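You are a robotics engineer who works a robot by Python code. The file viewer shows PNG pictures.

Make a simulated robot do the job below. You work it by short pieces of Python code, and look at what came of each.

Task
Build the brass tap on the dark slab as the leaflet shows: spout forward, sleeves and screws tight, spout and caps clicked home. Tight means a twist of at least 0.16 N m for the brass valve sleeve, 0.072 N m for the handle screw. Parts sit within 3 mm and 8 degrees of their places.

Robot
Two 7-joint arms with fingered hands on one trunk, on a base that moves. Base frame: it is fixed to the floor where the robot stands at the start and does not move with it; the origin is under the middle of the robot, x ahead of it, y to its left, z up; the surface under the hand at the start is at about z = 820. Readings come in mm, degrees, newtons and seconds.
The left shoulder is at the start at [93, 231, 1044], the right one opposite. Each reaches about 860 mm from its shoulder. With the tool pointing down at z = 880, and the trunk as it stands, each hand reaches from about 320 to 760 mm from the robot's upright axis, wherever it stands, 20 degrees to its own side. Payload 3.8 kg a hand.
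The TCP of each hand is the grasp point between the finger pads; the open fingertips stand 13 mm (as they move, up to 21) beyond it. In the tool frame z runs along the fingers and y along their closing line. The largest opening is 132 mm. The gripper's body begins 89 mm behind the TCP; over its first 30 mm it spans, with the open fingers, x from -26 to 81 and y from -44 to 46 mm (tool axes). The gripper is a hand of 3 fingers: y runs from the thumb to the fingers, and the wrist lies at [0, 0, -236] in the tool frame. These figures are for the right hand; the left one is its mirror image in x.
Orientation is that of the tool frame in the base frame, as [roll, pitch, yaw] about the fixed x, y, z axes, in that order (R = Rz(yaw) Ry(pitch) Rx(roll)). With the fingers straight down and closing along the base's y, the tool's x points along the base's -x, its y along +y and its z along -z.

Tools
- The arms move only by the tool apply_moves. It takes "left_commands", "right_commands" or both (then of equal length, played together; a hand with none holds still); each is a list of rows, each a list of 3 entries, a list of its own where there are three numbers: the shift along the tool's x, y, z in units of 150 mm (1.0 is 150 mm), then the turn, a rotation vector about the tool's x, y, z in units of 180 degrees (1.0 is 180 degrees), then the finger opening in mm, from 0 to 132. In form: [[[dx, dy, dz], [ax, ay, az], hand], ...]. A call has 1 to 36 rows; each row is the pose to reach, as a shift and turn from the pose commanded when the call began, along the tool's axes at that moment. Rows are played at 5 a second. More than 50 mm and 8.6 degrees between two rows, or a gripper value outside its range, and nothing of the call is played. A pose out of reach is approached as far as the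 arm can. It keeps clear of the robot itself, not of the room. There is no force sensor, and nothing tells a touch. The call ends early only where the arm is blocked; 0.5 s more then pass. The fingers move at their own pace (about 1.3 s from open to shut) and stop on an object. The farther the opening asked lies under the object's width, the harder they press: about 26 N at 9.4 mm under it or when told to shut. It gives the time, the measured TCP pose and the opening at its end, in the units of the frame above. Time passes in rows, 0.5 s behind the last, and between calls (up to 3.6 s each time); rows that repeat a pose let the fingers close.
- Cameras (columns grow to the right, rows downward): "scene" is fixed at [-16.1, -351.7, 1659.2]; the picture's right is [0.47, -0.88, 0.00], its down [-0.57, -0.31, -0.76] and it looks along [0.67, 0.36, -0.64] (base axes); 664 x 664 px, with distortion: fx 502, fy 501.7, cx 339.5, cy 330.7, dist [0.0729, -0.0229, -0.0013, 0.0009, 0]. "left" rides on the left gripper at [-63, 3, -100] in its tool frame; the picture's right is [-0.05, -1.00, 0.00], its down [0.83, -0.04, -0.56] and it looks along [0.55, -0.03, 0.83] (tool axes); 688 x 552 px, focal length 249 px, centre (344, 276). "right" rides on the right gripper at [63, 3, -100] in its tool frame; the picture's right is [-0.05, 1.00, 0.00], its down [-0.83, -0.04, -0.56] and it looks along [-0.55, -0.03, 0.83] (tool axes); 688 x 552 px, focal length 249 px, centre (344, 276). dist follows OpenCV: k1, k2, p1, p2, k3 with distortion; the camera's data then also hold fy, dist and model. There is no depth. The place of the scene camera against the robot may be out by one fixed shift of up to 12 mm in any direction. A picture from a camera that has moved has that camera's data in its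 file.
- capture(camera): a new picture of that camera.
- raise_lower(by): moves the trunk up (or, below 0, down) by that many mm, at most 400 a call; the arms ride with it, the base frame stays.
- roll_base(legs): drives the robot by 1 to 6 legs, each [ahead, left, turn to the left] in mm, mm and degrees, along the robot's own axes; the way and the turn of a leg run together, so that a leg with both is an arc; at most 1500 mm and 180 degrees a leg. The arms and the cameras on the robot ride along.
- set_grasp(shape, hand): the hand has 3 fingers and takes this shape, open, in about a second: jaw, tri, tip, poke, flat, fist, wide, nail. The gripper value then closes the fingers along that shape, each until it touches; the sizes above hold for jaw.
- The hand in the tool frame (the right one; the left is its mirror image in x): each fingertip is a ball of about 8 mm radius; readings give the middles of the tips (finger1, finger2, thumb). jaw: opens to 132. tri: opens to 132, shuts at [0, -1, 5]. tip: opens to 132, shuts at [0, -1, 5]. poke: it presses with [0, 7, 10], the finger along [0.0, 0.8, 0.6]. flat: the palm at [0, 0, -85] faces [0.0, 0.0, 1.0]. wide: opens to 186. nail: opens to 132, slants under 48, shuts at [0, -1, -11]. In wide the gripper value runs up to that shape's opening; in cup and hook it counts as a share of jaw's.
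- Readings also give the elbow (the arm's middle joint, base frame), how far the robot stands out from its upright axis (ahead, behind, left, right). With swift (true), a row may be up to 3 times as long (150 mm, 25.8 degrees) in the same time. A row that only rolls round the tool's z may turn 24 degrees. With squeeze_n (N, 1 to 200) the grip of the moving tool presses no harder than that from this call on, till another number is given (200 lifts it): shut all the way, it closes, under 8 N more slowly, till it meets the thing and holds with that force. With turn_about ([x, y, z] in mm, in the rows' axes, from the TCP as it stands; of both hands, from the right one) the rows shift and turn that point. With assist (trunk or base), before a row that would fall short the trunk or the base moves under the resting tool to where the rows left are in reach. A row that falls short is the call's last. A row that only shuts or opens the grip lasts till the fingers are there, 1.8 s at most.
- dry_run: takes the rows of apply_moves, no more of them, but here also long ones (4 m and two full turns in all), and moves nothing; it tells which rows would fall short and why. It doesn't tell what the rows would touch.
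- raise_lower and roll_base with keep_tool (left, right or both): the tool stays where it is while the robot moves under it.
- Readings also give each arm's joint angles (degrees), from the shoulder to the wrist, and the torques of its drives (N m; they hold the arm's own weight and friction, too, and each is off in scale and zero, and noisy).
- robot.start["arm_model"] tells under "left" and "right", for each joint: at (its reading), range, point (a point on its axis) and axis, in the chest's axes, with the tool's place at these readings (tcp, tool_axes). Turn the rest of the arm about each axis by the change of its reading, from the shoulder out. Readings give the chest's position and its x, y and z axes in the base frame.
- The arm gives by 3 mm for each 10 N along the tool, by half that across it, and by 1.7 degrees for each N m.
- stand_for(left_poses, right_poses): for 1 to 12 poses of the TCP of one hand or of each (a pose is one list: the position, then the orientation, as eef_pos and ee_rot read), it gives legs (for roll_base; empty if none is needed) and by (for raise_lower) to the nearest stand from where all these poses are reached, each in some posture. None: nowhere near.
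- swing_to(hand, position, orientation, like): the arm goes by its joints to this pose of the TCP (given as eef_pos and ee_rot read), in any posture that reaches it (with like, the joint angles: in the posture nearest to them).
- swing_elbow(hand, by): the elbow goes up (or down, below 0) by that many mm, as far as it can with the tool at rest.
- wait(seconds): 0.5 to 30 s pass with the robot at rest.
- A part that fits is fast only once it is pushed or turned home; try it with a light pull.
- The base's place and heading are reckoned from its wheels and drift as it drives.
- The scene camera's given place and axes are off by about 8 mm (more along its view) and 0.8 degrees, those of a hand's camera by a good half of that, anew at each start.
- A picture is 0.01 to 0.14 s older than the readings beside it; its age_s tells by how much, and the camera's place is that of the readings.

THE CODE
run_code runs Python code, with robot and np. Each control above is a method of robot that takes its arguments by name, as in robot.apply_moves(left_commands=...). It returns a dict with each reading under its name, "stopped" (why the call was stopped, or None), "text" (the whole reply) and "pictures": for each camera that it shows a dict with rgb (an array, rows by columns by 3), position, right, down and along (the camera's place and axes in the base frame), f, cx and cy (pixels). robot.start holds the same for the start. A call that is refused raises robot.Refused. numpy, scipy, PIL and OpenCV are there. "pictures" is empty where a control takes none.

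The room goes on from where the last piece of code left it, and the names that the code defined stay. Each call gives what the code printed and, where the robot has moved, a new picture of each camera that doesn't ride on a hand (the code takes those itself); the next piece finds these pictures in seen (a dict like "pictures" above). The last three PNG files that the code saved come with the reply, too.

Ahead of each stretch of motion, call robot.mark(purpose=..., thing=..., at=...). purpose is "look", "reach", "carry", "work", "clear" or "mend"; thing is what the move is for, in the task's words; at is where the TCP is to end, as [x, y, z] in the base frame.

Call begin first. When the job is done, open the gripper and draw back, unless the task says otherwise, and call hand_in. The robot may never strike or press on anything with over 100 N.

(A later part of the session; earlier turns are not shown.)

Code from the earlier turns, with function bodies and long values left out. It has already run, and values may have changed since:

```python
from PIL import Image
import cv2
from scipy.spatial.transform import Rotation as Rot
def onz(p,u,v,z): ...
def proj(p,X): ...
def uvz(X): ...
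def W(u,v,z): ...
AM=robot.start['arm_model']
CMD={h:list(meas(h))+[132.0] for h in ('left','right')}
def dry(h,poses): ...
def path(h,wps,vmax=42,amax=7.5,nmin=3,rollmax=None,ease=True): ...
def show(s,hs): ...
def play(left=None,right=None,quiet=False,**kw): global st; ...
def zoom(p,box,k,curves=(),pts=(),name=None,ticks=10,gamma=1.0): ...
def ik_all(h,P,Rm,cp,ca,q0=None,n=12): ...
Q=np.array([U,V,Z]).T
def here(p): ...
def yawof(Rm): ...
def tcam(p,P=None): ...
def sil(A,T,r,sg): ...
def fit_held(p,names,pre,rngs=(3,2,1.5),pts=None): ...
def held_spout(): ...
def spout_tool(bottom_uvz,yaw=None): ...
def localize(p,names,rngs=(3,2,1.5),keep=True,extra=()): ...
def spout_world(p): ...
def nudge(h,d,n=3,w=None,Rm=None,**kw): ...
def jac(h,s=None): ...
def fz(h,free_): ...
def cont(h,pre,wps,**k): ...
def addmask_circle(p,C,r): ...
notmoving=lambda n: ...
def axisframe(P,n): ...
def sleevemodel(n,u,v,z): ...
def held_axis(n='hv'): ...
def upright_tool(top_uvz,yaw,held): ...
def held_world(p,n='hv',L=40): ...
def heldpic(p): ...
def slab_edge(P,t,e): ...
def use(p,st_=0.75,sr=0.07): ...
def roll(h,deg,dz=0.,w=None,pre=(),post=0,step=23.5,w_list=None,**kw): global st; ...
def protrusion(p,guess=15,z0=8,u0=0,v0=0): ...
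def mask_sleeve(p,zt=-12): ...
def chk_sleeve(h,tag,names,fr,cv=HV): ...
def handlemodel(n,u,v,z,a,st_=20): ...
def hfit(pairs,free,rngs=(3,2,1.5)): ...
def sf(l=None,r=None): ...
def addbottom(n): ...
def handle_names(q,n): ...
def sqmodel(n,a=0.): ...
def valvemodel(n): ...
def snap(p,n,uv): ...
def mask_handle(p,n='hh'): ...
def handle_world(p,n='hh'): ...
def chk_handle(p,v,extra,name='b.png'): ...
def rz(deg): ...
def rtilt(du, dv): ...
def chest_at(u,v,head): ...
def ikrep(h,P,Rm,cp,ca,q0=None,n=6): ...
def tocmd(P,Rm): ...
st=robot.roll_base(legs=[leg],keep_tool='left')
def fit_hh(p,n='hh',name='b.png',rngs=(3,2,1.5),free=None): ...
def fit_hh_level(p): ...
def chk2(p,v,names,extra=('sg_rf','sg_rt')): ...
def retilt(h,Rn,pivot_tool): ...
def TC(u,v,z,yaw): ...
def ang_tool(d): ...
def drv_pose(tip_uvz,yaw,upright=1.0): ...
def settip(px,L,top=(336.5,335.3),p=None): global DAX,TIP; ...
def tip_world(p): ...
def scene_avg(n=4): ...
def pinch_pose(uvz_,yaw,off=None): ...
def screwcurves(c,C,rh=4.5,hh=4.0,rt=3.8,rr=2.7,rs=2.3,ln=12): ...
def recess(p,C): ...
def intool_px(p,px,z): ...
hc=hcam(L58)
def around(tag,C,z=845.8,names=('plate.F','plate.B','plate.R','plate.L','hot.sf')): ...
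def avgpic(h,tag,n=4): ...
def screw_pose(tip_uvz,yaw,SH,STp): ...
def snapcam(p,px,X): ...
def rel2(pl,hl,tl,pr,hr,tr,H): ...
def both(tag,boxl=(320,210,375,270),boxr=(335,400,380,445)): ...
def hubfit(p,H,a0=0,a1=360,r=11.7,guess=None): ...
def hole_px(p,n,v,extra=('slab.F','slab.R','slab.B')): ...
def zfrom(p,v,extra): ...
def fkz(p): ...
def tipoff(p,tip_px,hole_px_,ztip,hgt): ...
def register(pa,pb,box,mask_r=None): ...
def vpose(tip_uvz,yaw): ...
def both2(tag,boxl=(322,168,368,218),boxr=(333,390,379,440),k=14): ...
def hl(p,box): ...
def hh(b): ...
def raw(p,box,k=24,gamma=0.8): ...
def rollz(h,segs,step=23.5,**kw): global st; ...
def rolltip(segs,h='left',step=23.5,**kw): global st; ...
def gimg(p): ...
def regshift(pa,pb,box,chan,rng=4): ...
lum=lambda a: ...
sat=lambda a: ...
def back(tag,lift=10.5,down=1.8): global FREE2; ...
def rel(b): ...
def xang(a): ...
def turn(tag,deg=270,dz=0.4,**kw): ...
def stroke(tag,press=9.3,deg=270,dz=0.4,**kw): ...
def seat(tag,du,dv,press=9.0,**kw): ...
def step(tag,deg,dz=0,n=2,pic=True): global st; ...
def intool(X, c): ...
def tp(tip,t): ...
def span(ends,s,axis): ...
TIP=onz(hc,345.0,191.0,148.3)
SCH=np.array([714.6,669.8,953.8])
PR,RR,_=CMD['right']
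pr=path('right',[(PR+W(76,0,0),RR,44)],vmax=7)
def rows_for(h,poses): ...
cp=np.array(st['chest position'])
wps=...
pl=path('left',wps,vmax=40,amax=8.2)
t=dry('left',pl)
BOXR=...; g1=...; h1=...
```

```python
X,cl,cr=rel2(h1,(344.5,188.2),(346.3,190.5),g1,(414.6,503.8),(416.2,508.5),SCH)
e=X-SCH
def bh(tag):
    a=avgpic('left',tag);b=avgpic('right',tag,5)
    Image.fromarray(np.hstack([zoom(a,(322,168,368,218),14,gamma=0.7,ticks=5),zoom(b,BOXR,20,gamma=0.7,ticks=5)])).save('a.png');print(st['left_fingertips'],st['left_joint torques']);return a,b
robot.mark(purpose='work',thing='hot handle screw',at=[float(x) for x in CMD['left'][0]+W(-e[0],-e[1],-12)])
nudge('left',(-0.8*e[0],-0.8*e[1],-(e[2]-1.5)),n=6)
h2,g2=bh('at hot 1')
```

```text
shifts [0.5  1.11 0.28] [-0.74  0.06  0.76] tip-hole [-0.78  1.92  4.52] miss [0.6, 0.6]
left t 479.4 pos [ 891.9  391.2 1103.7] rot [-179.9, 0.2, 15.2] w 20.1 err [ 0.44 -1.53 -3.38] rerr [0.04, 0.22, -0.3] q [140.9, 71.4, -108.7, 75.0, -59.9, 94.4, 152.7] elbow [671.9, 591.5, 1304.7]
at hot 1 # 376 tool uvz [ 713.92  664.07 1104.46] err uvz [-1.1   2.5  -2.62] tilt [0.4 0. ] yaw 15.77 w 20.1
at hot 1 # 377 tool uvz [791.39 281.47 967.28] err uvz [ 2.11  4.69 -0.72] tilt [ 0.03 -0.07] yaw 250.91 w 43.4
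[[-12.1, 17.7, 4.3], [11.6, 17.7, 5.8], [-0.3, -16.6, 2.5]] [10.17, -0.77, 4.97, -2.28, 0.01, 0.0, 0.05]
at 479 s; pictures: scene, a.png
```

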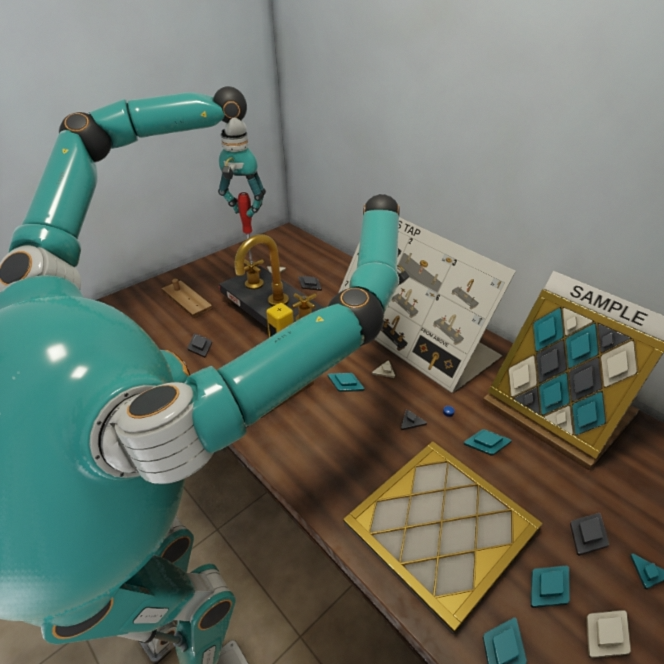

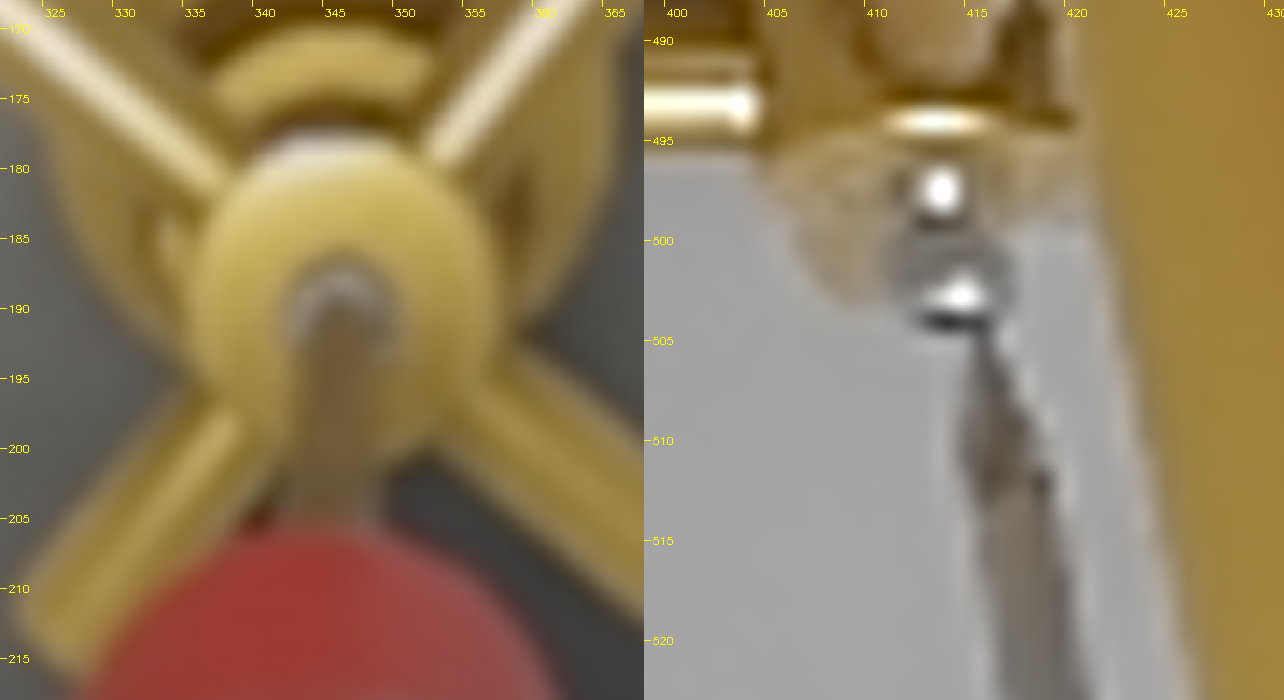

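```python
FREE2=np.array(st['left_joint torques'])
def xang(a,c0=(339,324)):
    x0,y0=int(c0[0])-24,int(c0[1])-20
    im=gimg(a)[y0:y0+38,x0:x0+48];g=im[...,1]-0.55*im[...,0];ref=np.percentile(g[9:29,14:34],85);base=np.percentile(g[9:29,14:34],15)
    g=np.clip((g-base)/(ref-base)-0.35,0,0.65)
    ys,xs=np.mgrid[y0:y0+38,x0:x0+48]
    n,lab=cv2.connectedComponents((g>0).astype(np.uint8));k=max(range(1,n),key=lambda i:min(g[lab==i].sum(),150)*np.exp(-np.hypot(xs[lab==i].mean()-c0[0],ys[lab==i].mean()-c0[1])/5));g=g*(lab==k)
    cx,cy=(g*xs).sum()/g.sum(),(g*ys).sum()/g.sum()
    pts=np.array([onz(hc,x,y,-42.)[:2] for x,y in zip(xs[g>0],ys[g>0])]);w_=g[g>0];c=(pts*w_[:,None]).sum(0)/w_.sum();z=(pts[:,0]-c[0])+1j*(pts[:,1]-c[1])
    return round(float(np.degrees(np.angle(-(w_*z**4/np.maximum(abs(z),1)**2).sum()))/4),1),(round(cx,1),round(cy,1))
def seat(tag,du,dv,press,**kw):
    P,Rm,w=CMD['left'];f=[0.5,1,1,1,1,1,1];z=[0,0,0.06,0.25,0.55,0.85,1]
    play(left=[(P+W(du*a,dv*a,-press*b),Rm,w) for a,b in zip(f,z)],**kw)
    print('fz',fz('left',FREE2));a,b=bh(tag);print(xang(a));return a,b
print(xang(h1),xang(h2))
h3,g3=seat('in hot 1',0.9,0.3,8.0)
```

```text
(2.2, (338.2, 323.2)) (2.2, (338.5, 323.4))
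left t 481.3 pos [ 891.1  390.3 1099.8] rot [-179.9, 0.0, 15.1] w 20.6 err [-1.3  -2.43  0.72] rerr [0.1, 0.03, -0.4] q [142.9, 71.3, -111.6, 75.6, -58.8, 92.9, 152.5] elbow [668.0, 591.0, 1305.2]
fz -6.311133382102032
in hot 1 # 378 tool uvz [ 714.33  665.32 1099.51] err uvz [-1.6   3.45  0.44] tilt [-0.05 -0.11] yaw 15.79 w 20.6
in hot 1 # 379 tool uvz [790.95 281.14 967.41] err uvz [ 1.67  4.36 -0.59] tilt [ 0.01 -0.11] yaw 250.88 w 43.4
[[-12.0, 18.8, 4.7], [11.6, 17.7, 5.8], [-0.3, -16.6, 2.5]] [7.36, -0.76, 2.81, -1.57, 0.01, -0.06, 0.06]
(2.3, (336.6, 323.0))
at 481 s; pictures: scene, a.png
```

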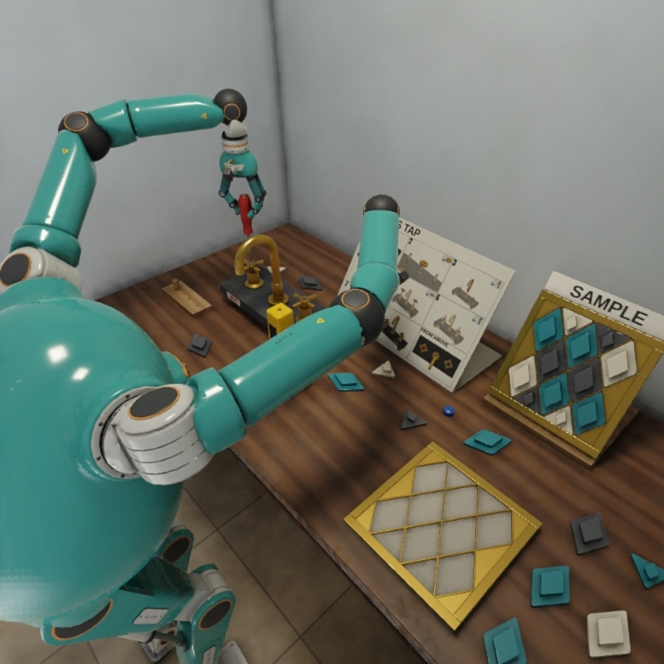

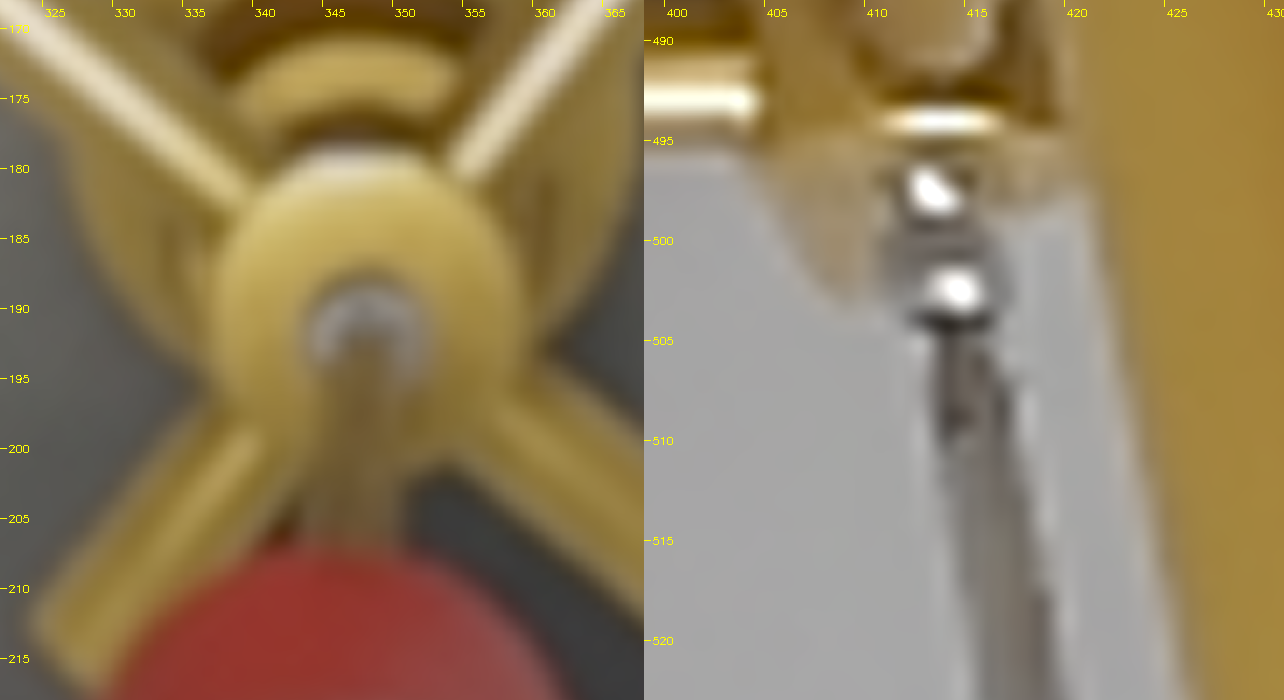

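```python
def rollx(segs,step=23.5,**kw):
    """segs: (deg, dz down, n, (du,dv)); the sideways part is done in the first rows of a piece"""
    global st
    h='left';P,Rm,w=CMD[h];rows=[];A=0.;D=np.zeros(3)
    for sg in segs:
        deg,dz,n=sg[:3];lat=Rm.T@W(*sg[3],0) if len(sg)>3 else np.zeros(3)
        if deg:
            m=int(np.ceil(abs(deg)/step));m+=1 if m>4 else 0;m=max(m,n);v=np.ones(m)
            if m>5: v[0]=v[-1]=0.5
            t=np.cumsum(v)/v.sum();tl=np.clip((np.arange(m)+1)/min(m,6),0,1)
        else: t=0.5-0.5*np.cos(np.pi*np.arange(1,n+1)/n);tl=np.clip((np.arange(n)+1)/2,0,1)
        for x,y in zip(t,tl):
            s=D+[0,0,dz*x]+lat*y;rows.append([[float(q/150) for q in s],[0,0,float((A+deg*x)/180)],float(w)])
        A+=deg;D=D+[0,0,dz]+lat
    r=robot.apply_moves(left_commands=rows,**kw);st=r
    CMD[h]=[P+Rm@D,Rm@Rot.from_euler('z',A,degrees=True).as_matrix(),w]
    show(r,[h])
    if r['stopped']: print(r['text'])
    return r
def hrel(b):
    s0,m0=regshift(g3,b,(385,484,409,498),sat,3);s1,m1=regshift(g3,b,(410,499,419,506),lum,5);return round(s1[1]-s0[1],1),m0,m1,s0
def rep(tag):
    print('fz %.1f'%fz('left',FREE2),'J7',st['left_joint torques'][6]);a,b=bh(tag);print('sunk',hrel(b),'cross',xang(a));return a,b
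rollx([(318,0.2,0,(-0.3,2.6))])
h4,g4=rep('hot 318')
```

```text
left t 484.7 pos [ 891.7  393.6 1100.6] rot [-179.8, 0.1, 57.6] w 20.5 err [-1.27 -1.68  1.72] rerr [0.02, 0.22, 0.1] q [124.7, 72.9, -80.8, 75.7, -72.2, 104.6, -160.3] elbow [695.9, 604.0, 1254.3]
fz -4.9 J7 -0.02
hot 318 # 380 tool uvz [ 714.51  667.32 1098.61] err uvz [-1.12  2.85 -0.27] tilt [0.12 0.06] yaw 58.0 w 20.5
hot 318 # 381 tool uvz [791.02 281.24 967.7 ] err uvz [ 1.73  4.47 -0.3 ] tilt [-0.01 -0.09] yaw 250.9 w 43.4
[[-12.5, 17.8, 4.9], [11.6, 17.7, 5.8], [-0.3, -16.6, 2.5]] [7.82, 1.04, 3.15, -0.83, 0.14, 0.23, -0.02]
sunk (-0.5, 0.99, 0.96, array([-0.1, -0.2])) cross (1.7, (340.6, 324.2))
at 485 s; pictures: scene, a.png
```

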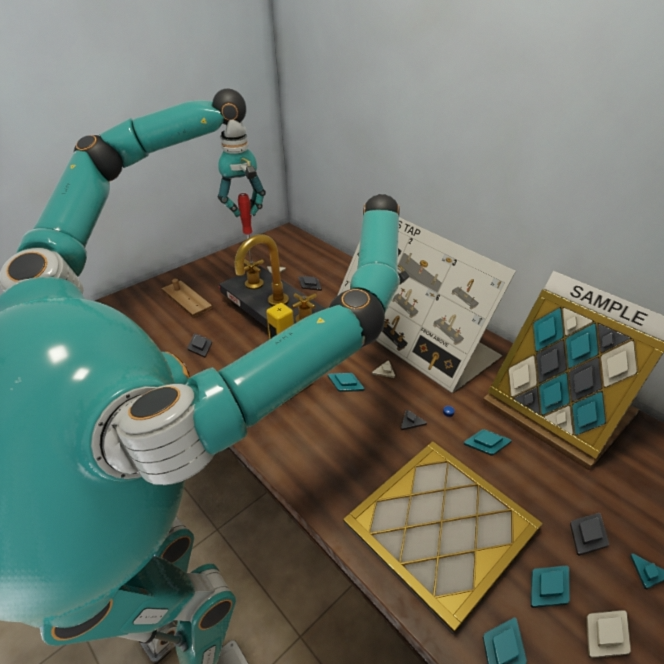

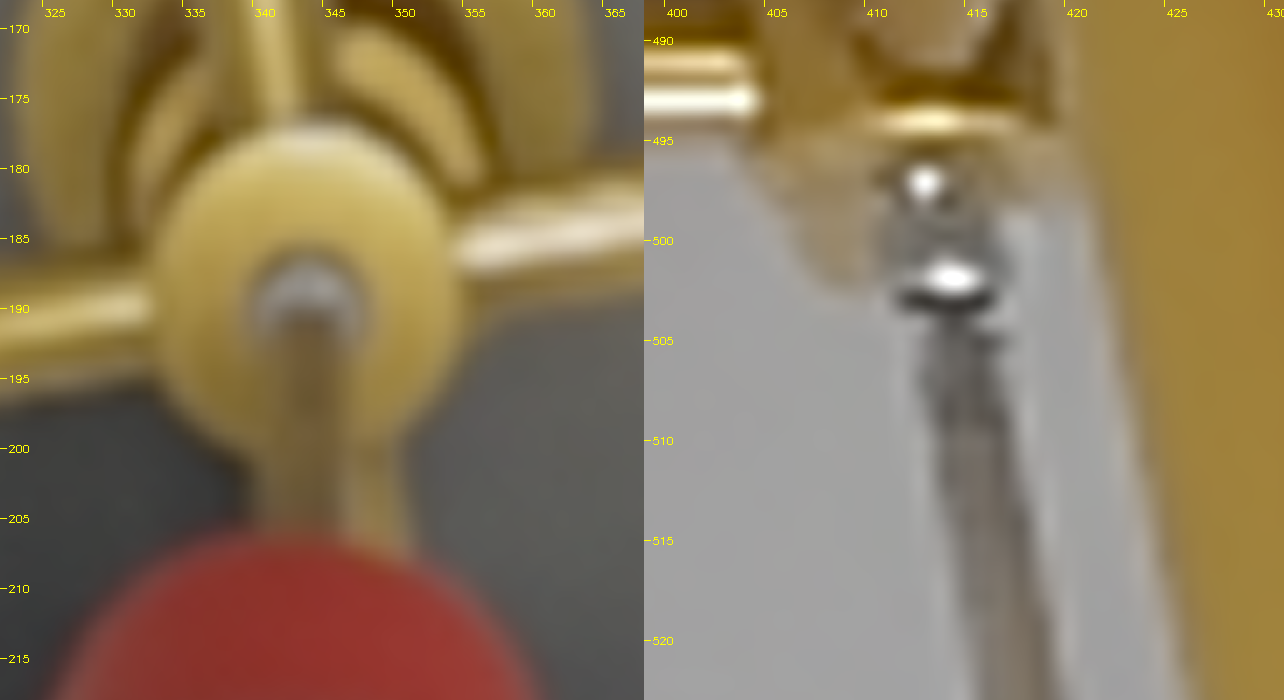

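```python
def backh(tag,lift=10.5,down=1.2,deg=318,**kw):
    global FREE2
    rollx([(0,-lift,3),(-deg,down,0)],**kw);FREE2=np.array(st['left_joint torques']);return bh(tag)
h5,g5=backh('hot back 1')
```

```text
left t 488.7 pos [ 891.7  395.7 1103.8] rot [-179.9, 0.5, 15.5] w 19.9 err [-1.27  0.42 -4.38] rerr [-0.04, 0.51, 0.0] q [142.2, 71.3, -111.0, 74.7, -58.6, 93.8, 152.0] elbow [673.1, 590.9, 1307.7]
hot back 1 # 382 tool uvz [ 714.44  667.53 1102.61] err uvz [-1.18  3.06 -5.57] tilt [0.49 0.26] yaw 15.93 w 19.9
hot back 1 # 383 tool uvz [791.43 281.29 966.98] err uvz [ 2.15  4.51 -1.02] tilt [ 0.05 -0.07] yaw 250.9 w 43.4
[[-12.5, 17.8, 4.9], [12.1, 16.3, 5.0], [0.1, -17.5, 3.2]] [10.49, -0.67, 5.02, -2.59, -0.01, 0.07, -0.01]
at 489 s; pictures: scene, a.png
```

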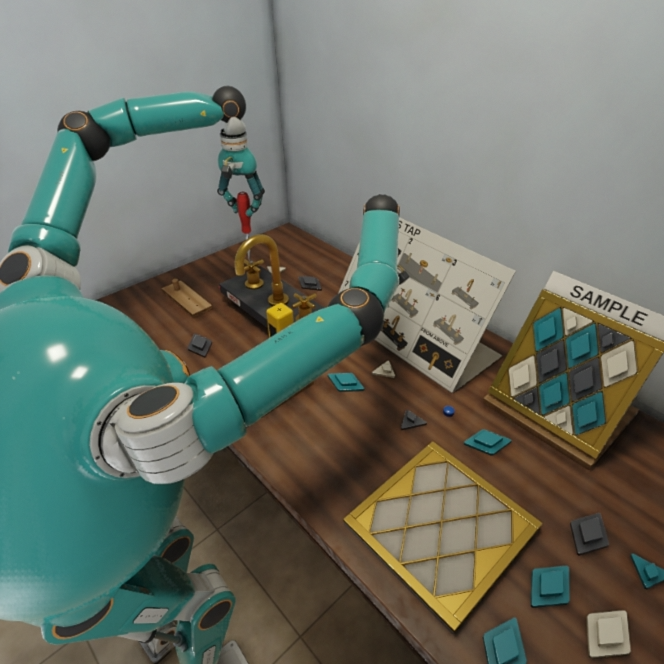

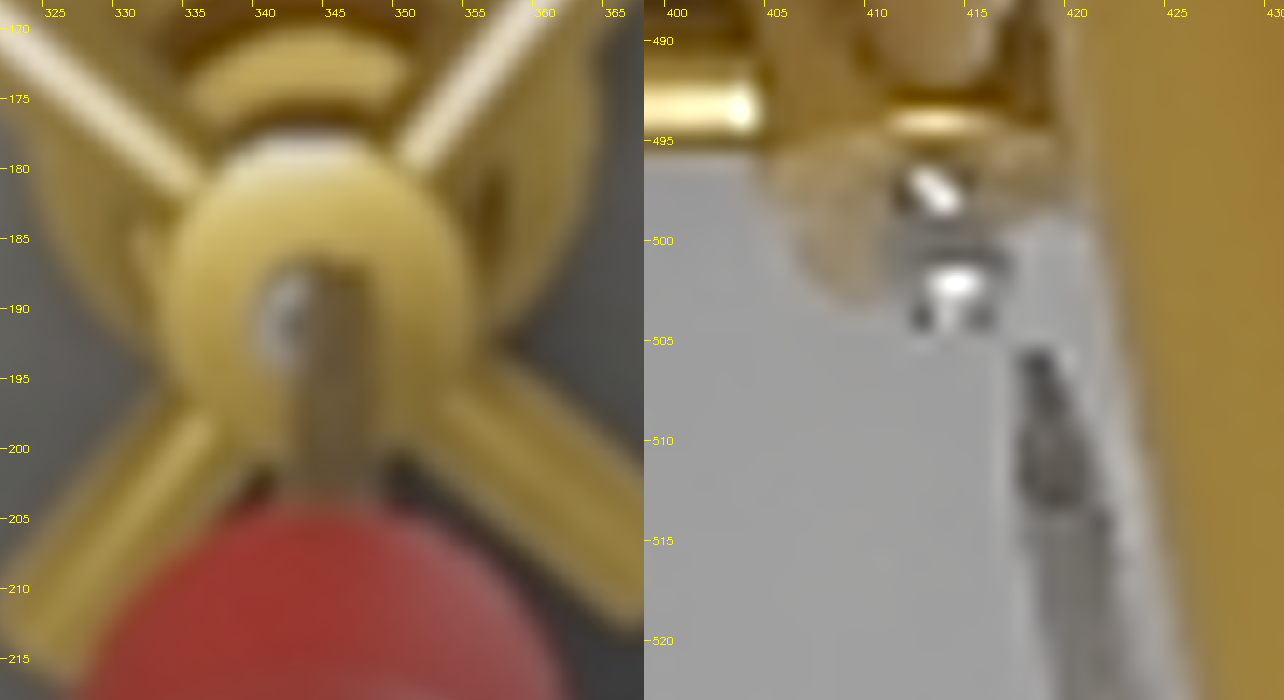

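```python
nudge('left',(4.2,0.7,0),n=5)
h6,g6=bh('hot over 2')
```

```text
left t 489.8 pos [ 895.7  393.7 1104.4] rot [-179.8, 0.7, 15.2] w 19.9 err [-1.47 -0.88 -3.78] rerr [0.01, 0.73, -0.3] q [141.7, 70.6, -110.8, 73.0, -58.6, 94.1, 150.9] elbow [674.6, 589.0, 1306.6]
hot over 2 # 384 tool uvz [ 717.97  669.5  1104.21] err uvz [-1.86  4.33 -3.97] tilt [0.57 0.15] yaw 15.78 w 19.9
hot over 2 # 385 tool uvz [791.4  281.47 967.38] err uvz [ 2.12  4.7  -0.62] tilt [ 0.02 -0.07] yaw 250.9 w 43.4
[[-12.5, 17.8, 4.9], [12.1, 16.3, 5.0], [0.1, -17.5, 3.2]] [10.39, -1.06, 4.88, -2.78, 0.06, 0.02, 0.0]
at 490 s; pictures: scene, a.png
```

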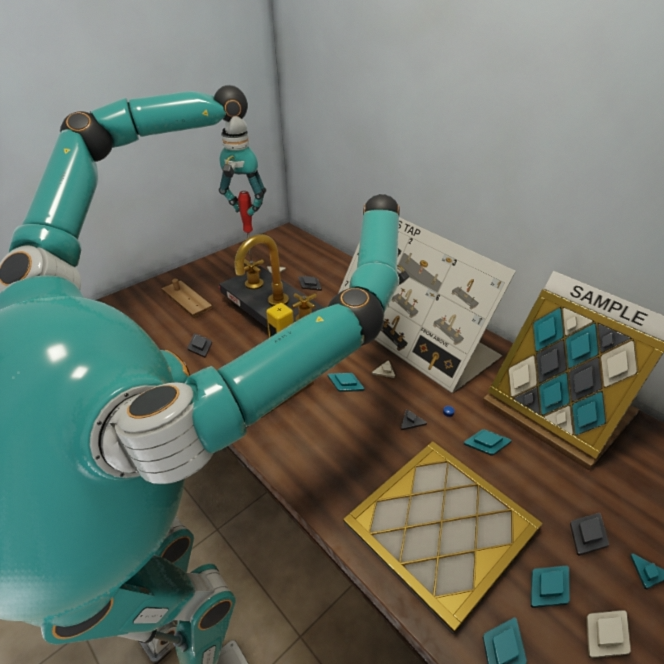

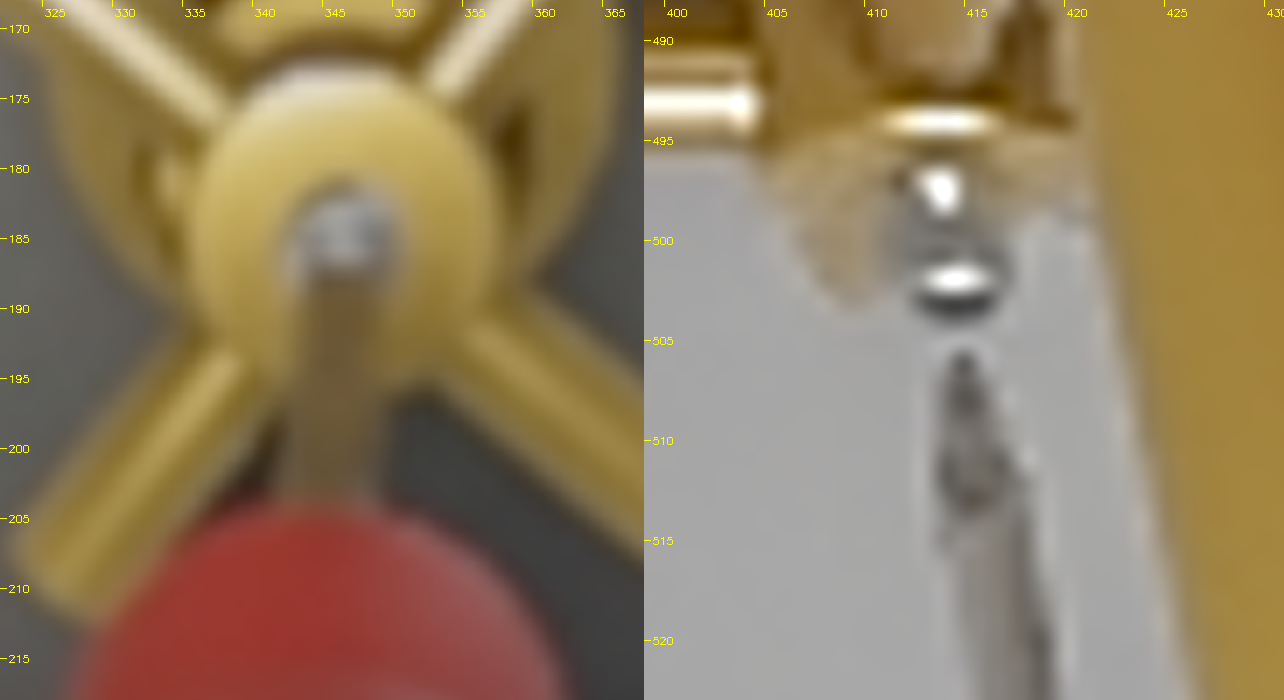

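```python
FREE2=np.array(st['left_joint torques'])
h7,g7=seat('in hot 2',-0.5,-0.7,9.6)
```

```text
left t 491.5 pos [ 895.3  392.7 1099.9] rot [179.9, 0.3, 15.2] w 19.9 err [-1.17 -1.38  1.32] rerr [-0.18, 0.26, -0.3] q [141.3, 70.9, -110.7, 74.1, -58.9, 93.1, 151.4] elbow [671.9, 589.4, 1305.5]
fz -7.52844898122975
in hot 2 # 386 tool uvz [ 717.48  667.43 1098.4 ] err uvz [-1.84  2.96 -0.18] tilt [0.25 0.27] yaw 15.78 w 19.9
in hot 2 # 387 tool uvz [792.08 281.14 967.32] err uvz [ 2.8   4.37 -0.68] tilt [-0.05 -0.11] yaw 251.01 w 43.4
[[-12.5, 17.8, 4.9], [12.1, 16.3, 5.0], [-0.4, -16.2, 2.7]] [6.89, -1.62, 2.83, -1.57, 0.1, 0.09, -0.01]
(1.5, (337.9, 325.2))
at 492 s; pictures: scene, a.png
```

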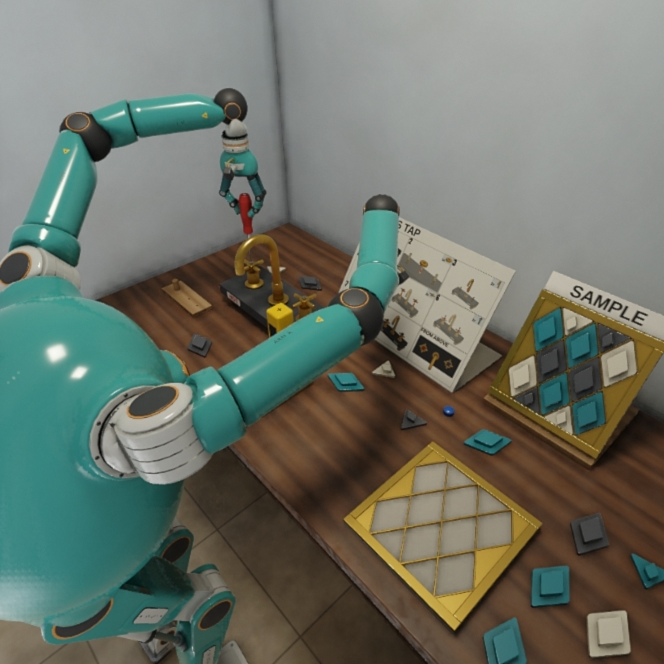

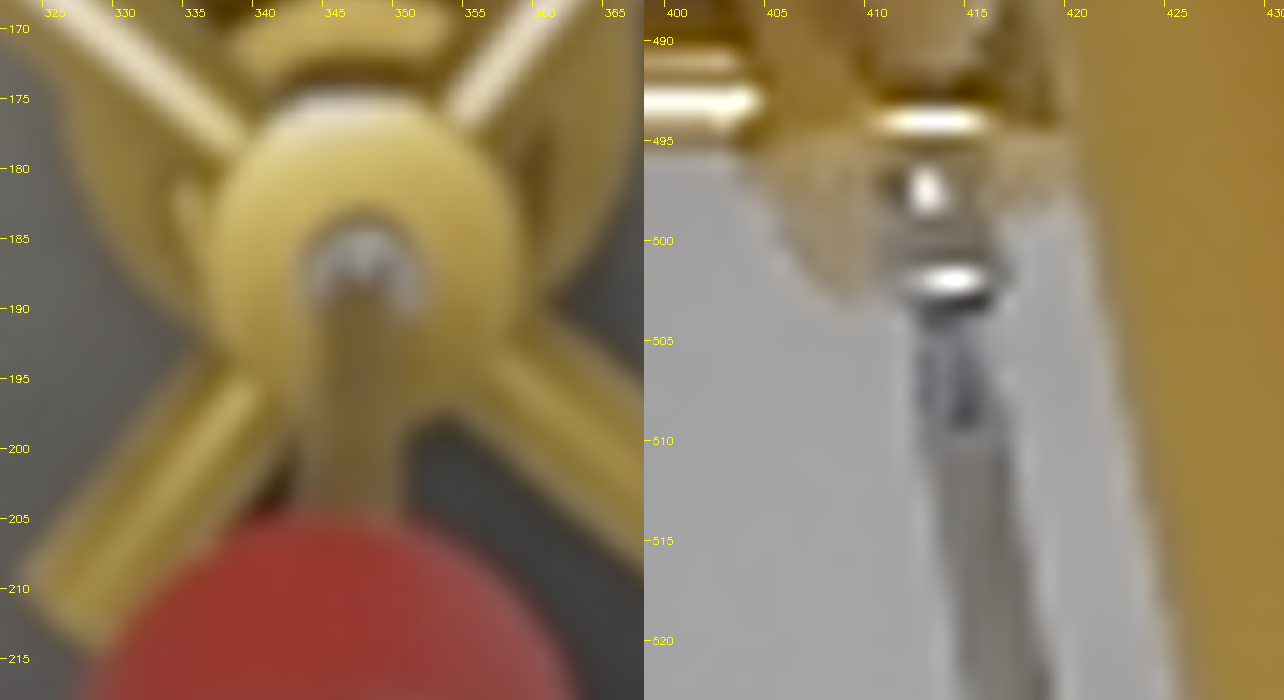

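```python
rollx([(318,0.3,0,(-3.6,0.2))])
h8,g8=rep('hot 636')
def backh(tag,lift=10.8,down=1.0,deg=318,lat=(0,0),**kw):
    global FREE2
    rollx([(0,-lift,3),(-deg,down,0,lat)],**kw);FREE2=np.array(st['left_joint torques']);return bh(tag)
h9,g9=backh('hot back 2',lat=(3.0,0))
```

```text
left t 495.0 pos [ 892.8  393.6 1098.9] rot [180.0, 0.3, 57.6] w 20.1 err [-0.33 -1.84  0.62] rerr [-0.25, 0.16, 0.1] q [123.3, 72.7, -79.1, 75.4, -72.9, 104.9, -160.4] elbow [694.6, 602.4, 1251.5]
fz -4.7 J7 -0.03
hot 636 # 388 tool uvz [ 715.13  666.6  1098.31] err uvz [-0.6   1.93  0.03] tilt [0.18 0.05] yaw 57.76 w 20.1
hot 636 # 389 tool uvz [792.2  281.17 967.62] err uvz [ 2.92  4.39 -0.38] tilt [-0.06 -0.1 ] yaw 251.01 w 43.4
[[-12.5, 17.8, 4.9], [12.1, 16.3, 5.0], [-0.4, -16.2, 2.7]] [8.45, 0.09, 3.04, -0.19, 0.04, 0.13, -0.03]
sunk (-0.9, 0.99, 0.95, array([-0.2, -0.2])) cross (1.2, (340.7, 323.7))
left t 499.2 pos [ 896.7  392.7 1105. ] rot [-179.8, 0.5, 15.7] w 19.8 err [ 0.74 -1.76 -3.08] rerr [0.06, 0.54, 0.2] q [142.4, 70.4, -110.8, 72.7, -58.7, 94.6, 151.3] elbow [673.7, 585.6, 1307.0]
hot back 2 # 390 tool uvz [ 719.63  668.6  1105.13] err uvz [ 0.9   3.93 -2.95] tilt [0.55 0.  ] yaw 16.23 w 19.8
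hot back 2 # 391 tool uvz [793.58 283.74 966.71] err uvz [ 4.29  6.97 -1.29] tilt [-0.05 -0.1 ] yaw 250.94 w 43.4
[[-12.5, 17.8, 4.9], [12.1, 16.3, 5.0], [-0.2, -18.6, 2.8]] [10.27, -0.45, 4.59, -2.68, 0.04, -0.02, 0.07]
at 499 s; pictures: scene, a.png
```

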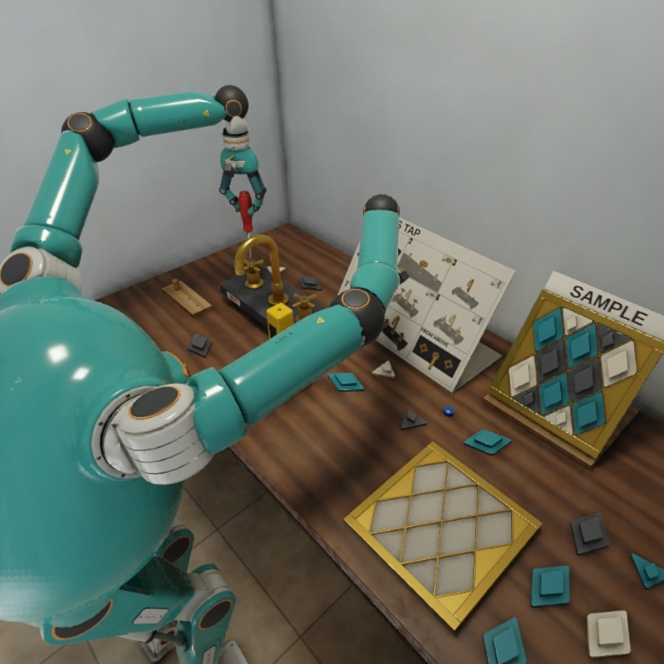

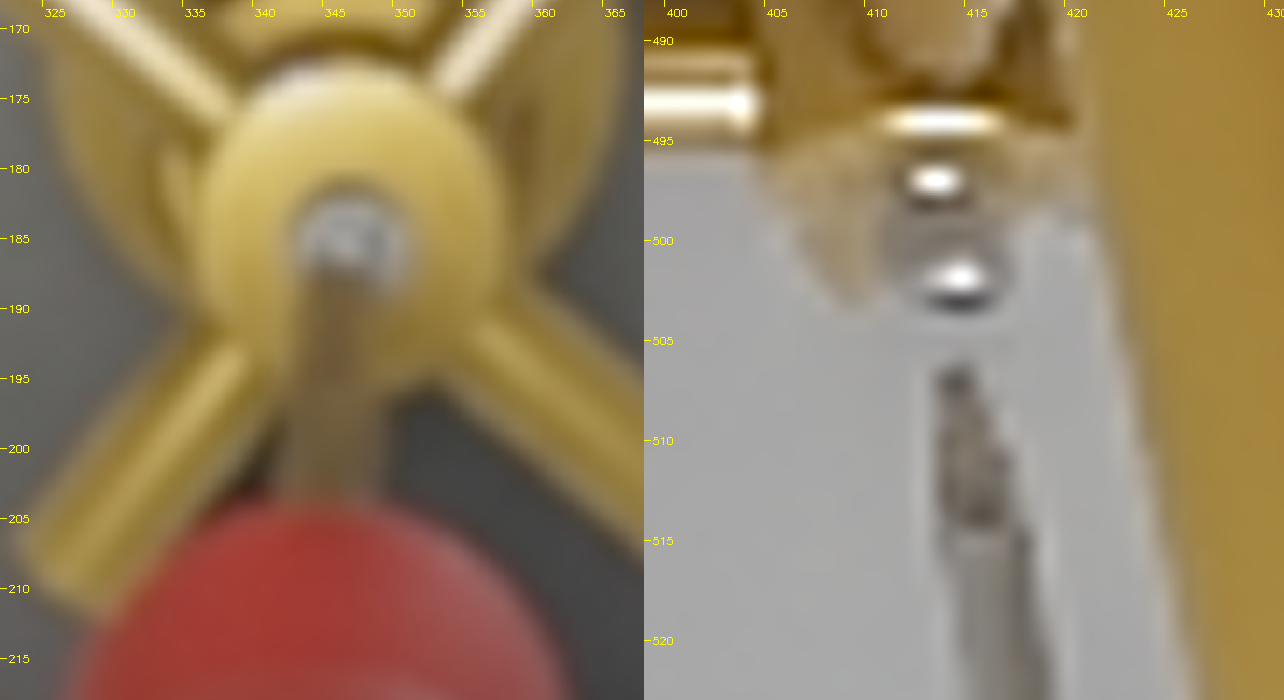

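```python
ZIN=[1098.4]
def cycle(k,du,dv,press=9.8,shift=(-2.4,0.0),ret=(2.2,0.2),**kw):
    global HA
    a,b=seat('in hot %d'%k,du,dv,press,**kw)
    z=(here(a)[0][2]+st['left_eef_pos'][2]-0.8)/2;print('z',z,ZIN)
    if z>ZIN[-1]+1.5: print('not in?');return
    rollx([(318,0.3,0,shift)]);a2,b2=rep('hot stroke %d'%k);ZIN.append((z+here(a2)[0][2])/2);HA.append((a2,b2))
    Image.fromarray(np.hstack([zoom(q,BOXR,12,gamma=0.7,ticks=5) for q in (b,b2)])).save('b.png')
    return backh('hot back %d'%k,lat=ret)
HA=[]
o=cycle(3,-1.0,0.4)
```

```text
left t 501.0 pos [ 894.8  394.4 1099.6] rot [-179.9, 0.3, 15.3] w 19.9 err [-0.35 -0.76  1.32] rerr [0.02, 0.32, -0.2] q [142.0, 71.3, -110.7, 74.7, -59.0, 93.5, 152.0] elbow [673.2, 590.8, 1301.7]
fz -6.296175702013498
in hot 3 # 392 tool uvz [ 715.62  668.58 1099.96] err uvz [-2.11  3.52  1.68] tilt [0.29 0.15] yaw 16.06 w 19.9
in hot 3 # 393 tool uvz [792.02 280.8  966.68] err uvz [ 2.74  4.03 -1.32] tilt [ 0.01 -0.08] yaw 251.07 w 43.4
[[-12.5, 17.8, 4.9], [12.1, 16.3, 5.0], [-0.1, -17.2, 2.9]] [7.51, -0.89, 2.52, -1.83, -0.02, 0.12, 0.0]
(1.7, (339.5, 324.1))
z 1099.3777325963154 [1098.4]
left t 504.5 pos [ 894.2  394.6 1099. ] rot [179.7, -0.1, 57.4] w 19.9 err [ 1.32 -1.35  1.02] rerr [-0.08, -0.31, -0.1] q [122.8, 72.7, -79.7, 75.9, -73.0, 104.1, -160.3] elbow [695.1, 605.2, 1251.9]
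fz -5.5 J7 -0.05
hot stroke 3 # 394 tool uvz [ 714.68  669.21 1098.21] err uvz [-0.64  4.14  0.23] tilt [-0.18 -0.07] yaw 57.98 w 19.9
hot stroke 3 # 395 tool uvz [791.69 281.27 967.74] err uvz [ 2.41  4.49 -0.26] tilt [-0.05 -0.13] yaw 251.05 w 43.4
[[-12.5, 17.8, 4.9], [12.1, 16.3, 5.0], [-0.1, -17.2, 2.9]] [7.76, 0.27, 2.78, -0.78, 0.12, 0.18, -0.05]
sunk (-1.3, 0.99, 0.92, array([-0.2, -1.7])) cross (1.4, (340.5, 323.8))
left t 508.5 pos [ 895.5  393.8 1105.4] rot [-179.8, 0.3, 15.7] w 20.0 err [ 0.48 -1.62 -2.38] rerr [0.11, 0.34, 0.2] q [143.1, 70.8, -111.7, 73.7, -58.4, 94.0, 151.6] elbow [670.4, 588.7, 1308.0]
hot back 3 # 396 tool uvz [ 715.99  668.88 1104.05] err uvz [-1.54  3.62 -3.72] tilt [ 0.32 -0.04] yaw 16.09 w 20.0
hot back 3 # 397 tool uvz [791.07 281.43 968.37] err uvz [1.79 4.65 0.37] tilt [0.04 0.02] yaw 250.94 w 43.4
[[-12.5, 17.8, 4.9], [12.1, 16.3, 5.0], [0.1, -17.8, 3.0]] [10.26, -1.06, 4.84, -2.82, 0.04, 0.13, -0.02]
at 508 s; pictures: scene, b.png, a.png
```

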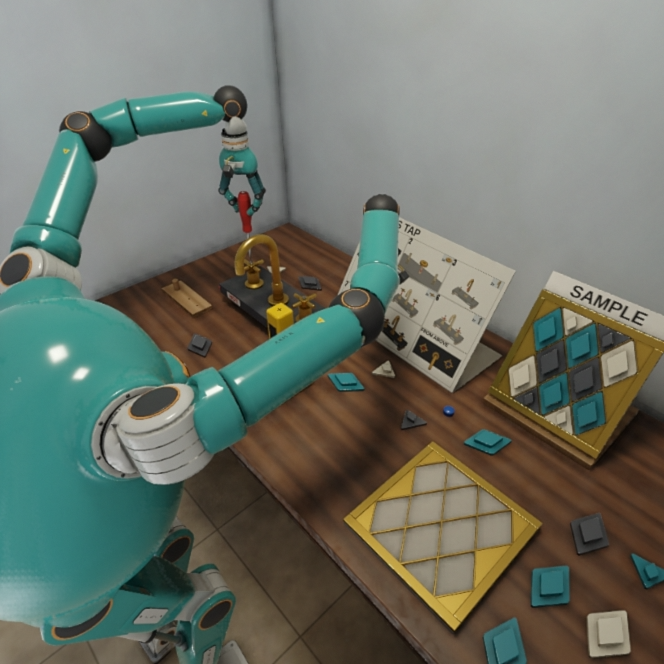

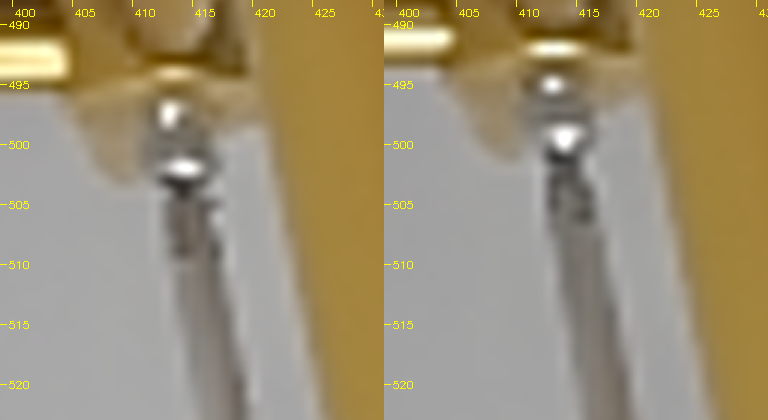

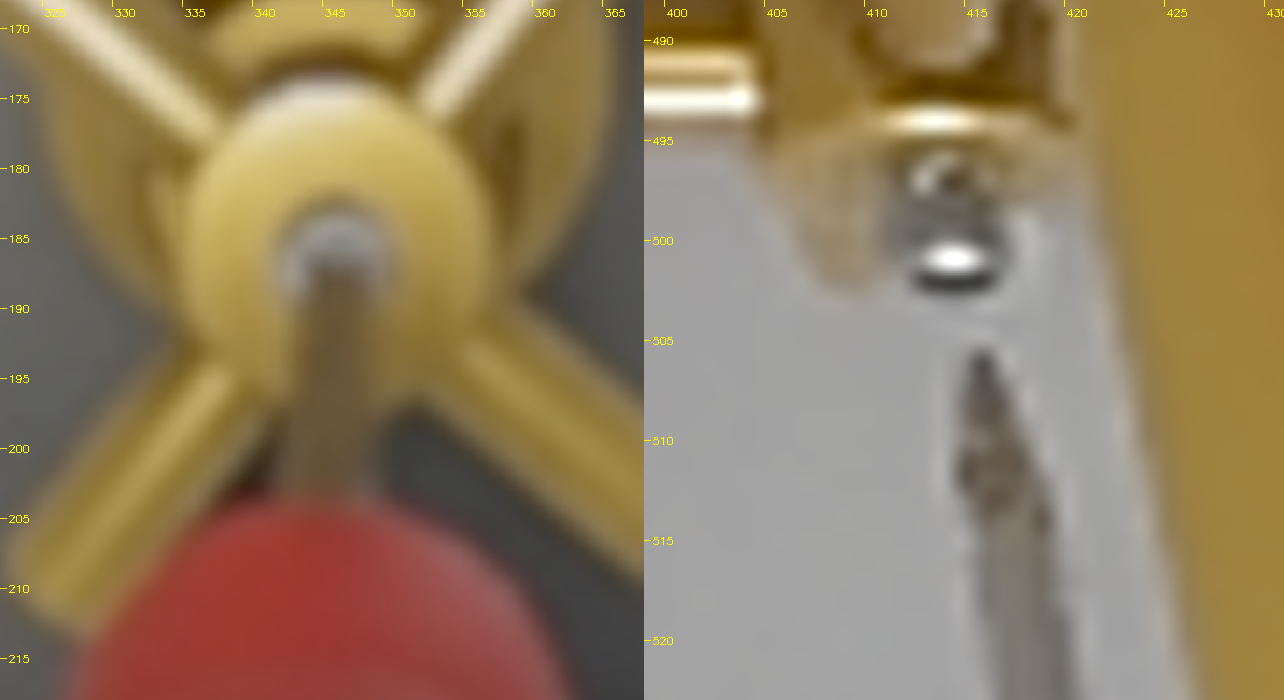

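```python
o=cycle(4,0.4,0.3,shift=(-2.4,-0.4),ret=(2.4,0.1))
```

```text
left t 510.0 pos [ 894.2  394.  1098.9] rot [-180.0, 0.2, 15.3] w 20.0 err [-1.3  -1.57  0.92] rerr [-0.05, 0.19, -0.2] q [142.4, 71.2, -111.6, 74.5, -58.8, 93.1, 151.5] elbow [672.9, 591.2, 1307.0]
fz -6.440686087856639
in hot 4 # 398 tool uvz [ 716.41  669.22 1097.98] err uvz [-1.51  3.66  0.  ] tilt [0.22 0.04] yaw 15.77 w 20.0
in hot 4 # 399 tool uvz [792.27 282.42 968.06] err uvz [2.98 5.65 0.06] tilt [-0.11 -0.05] yaw 250.97 w 43.4
[[-12.5, 17.8, 4.9], [12.1, 16.3, 5.0], [0.6, -16.8, 2.9]] [7.46, -1.7, 2.99, -1.45, 0.03, 0.02, 0.1]
(1.4, (339.9, 324.8))
z 1098.0395242117916 [1098.4, 1098.7937548305035]
left t 513.4 pos [ 893.8  395.8 1098.8] rot [-179.9, 0.1, 57.6] w 20.0 err [ 0.7  -0.18  1.12] rerr [-0.03, 0.14, 0.1] q [123.6, 73.0, -79.4, 75.7, -72.9, 104.8, -160.2] elbow [693.8, 603.8, 1248.1]
fz -3.3 J7 -0.03
hot stroke 4 # 400 tool uvz [ 714.75  669.05 1097.93] err uvz [-0.78  3.88  0.26] tilt [0.1  0.04] yaw 58.25 w 20.0
hot stroke 4 # 401 tool uvz [792.56 282.44 967.96] err uvz [ 3.28  5.66 -0.04] tilt [-0.09 -0.05] yaw 250.97 w 43.4
[[-12.5, 17.8, 4.9], [12.1, 16.3, 5.0], [0.6, -18.1, 3.4]] [8.44, 1.02, 3.94, -0.68, 0.1, 0.07, -0.03]
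sunk (-1.7, 1.0, 0.88, array([0.1, 0. ])) cross (0.7, (341.4, 323.5))
left t 517.5 pos [ 895.7  394.4 1103.8] rot [-179.8, 0.4, 15.5] w 19.9 err [ 0.3  -0.89 -3.68] rerr [0.09, 0.44, 0.0] q [143.2, 70.7, -112.3, 73.7, -58.1, 93.7, 151.3] elbow [673.5, 588.9, 1308.0]
hot back 4 # 402 tool uvz [ 716.21  668.1  1103.25] err uvz [-1.71  2.84 -4.23] tilt [0.47 0.07] yaw 15.88 w 19.9
hot back 4 # 403 tool uvz [791.52 282.5  968.18] err uvz [2.23 5.72 0.18] tilt [ 0.04 -0.08] yaw 250.93 w 43.4
[[-12.5, 17.8, 4.9], [12.1, 16.3, 5.0], [0.6, -18.1, 3.4]] [11.1, -0.43, 4.92, -2.76, 0.0, 0.12, -0.02]
at 517 s; pictures: scene, b.png, a.png
```

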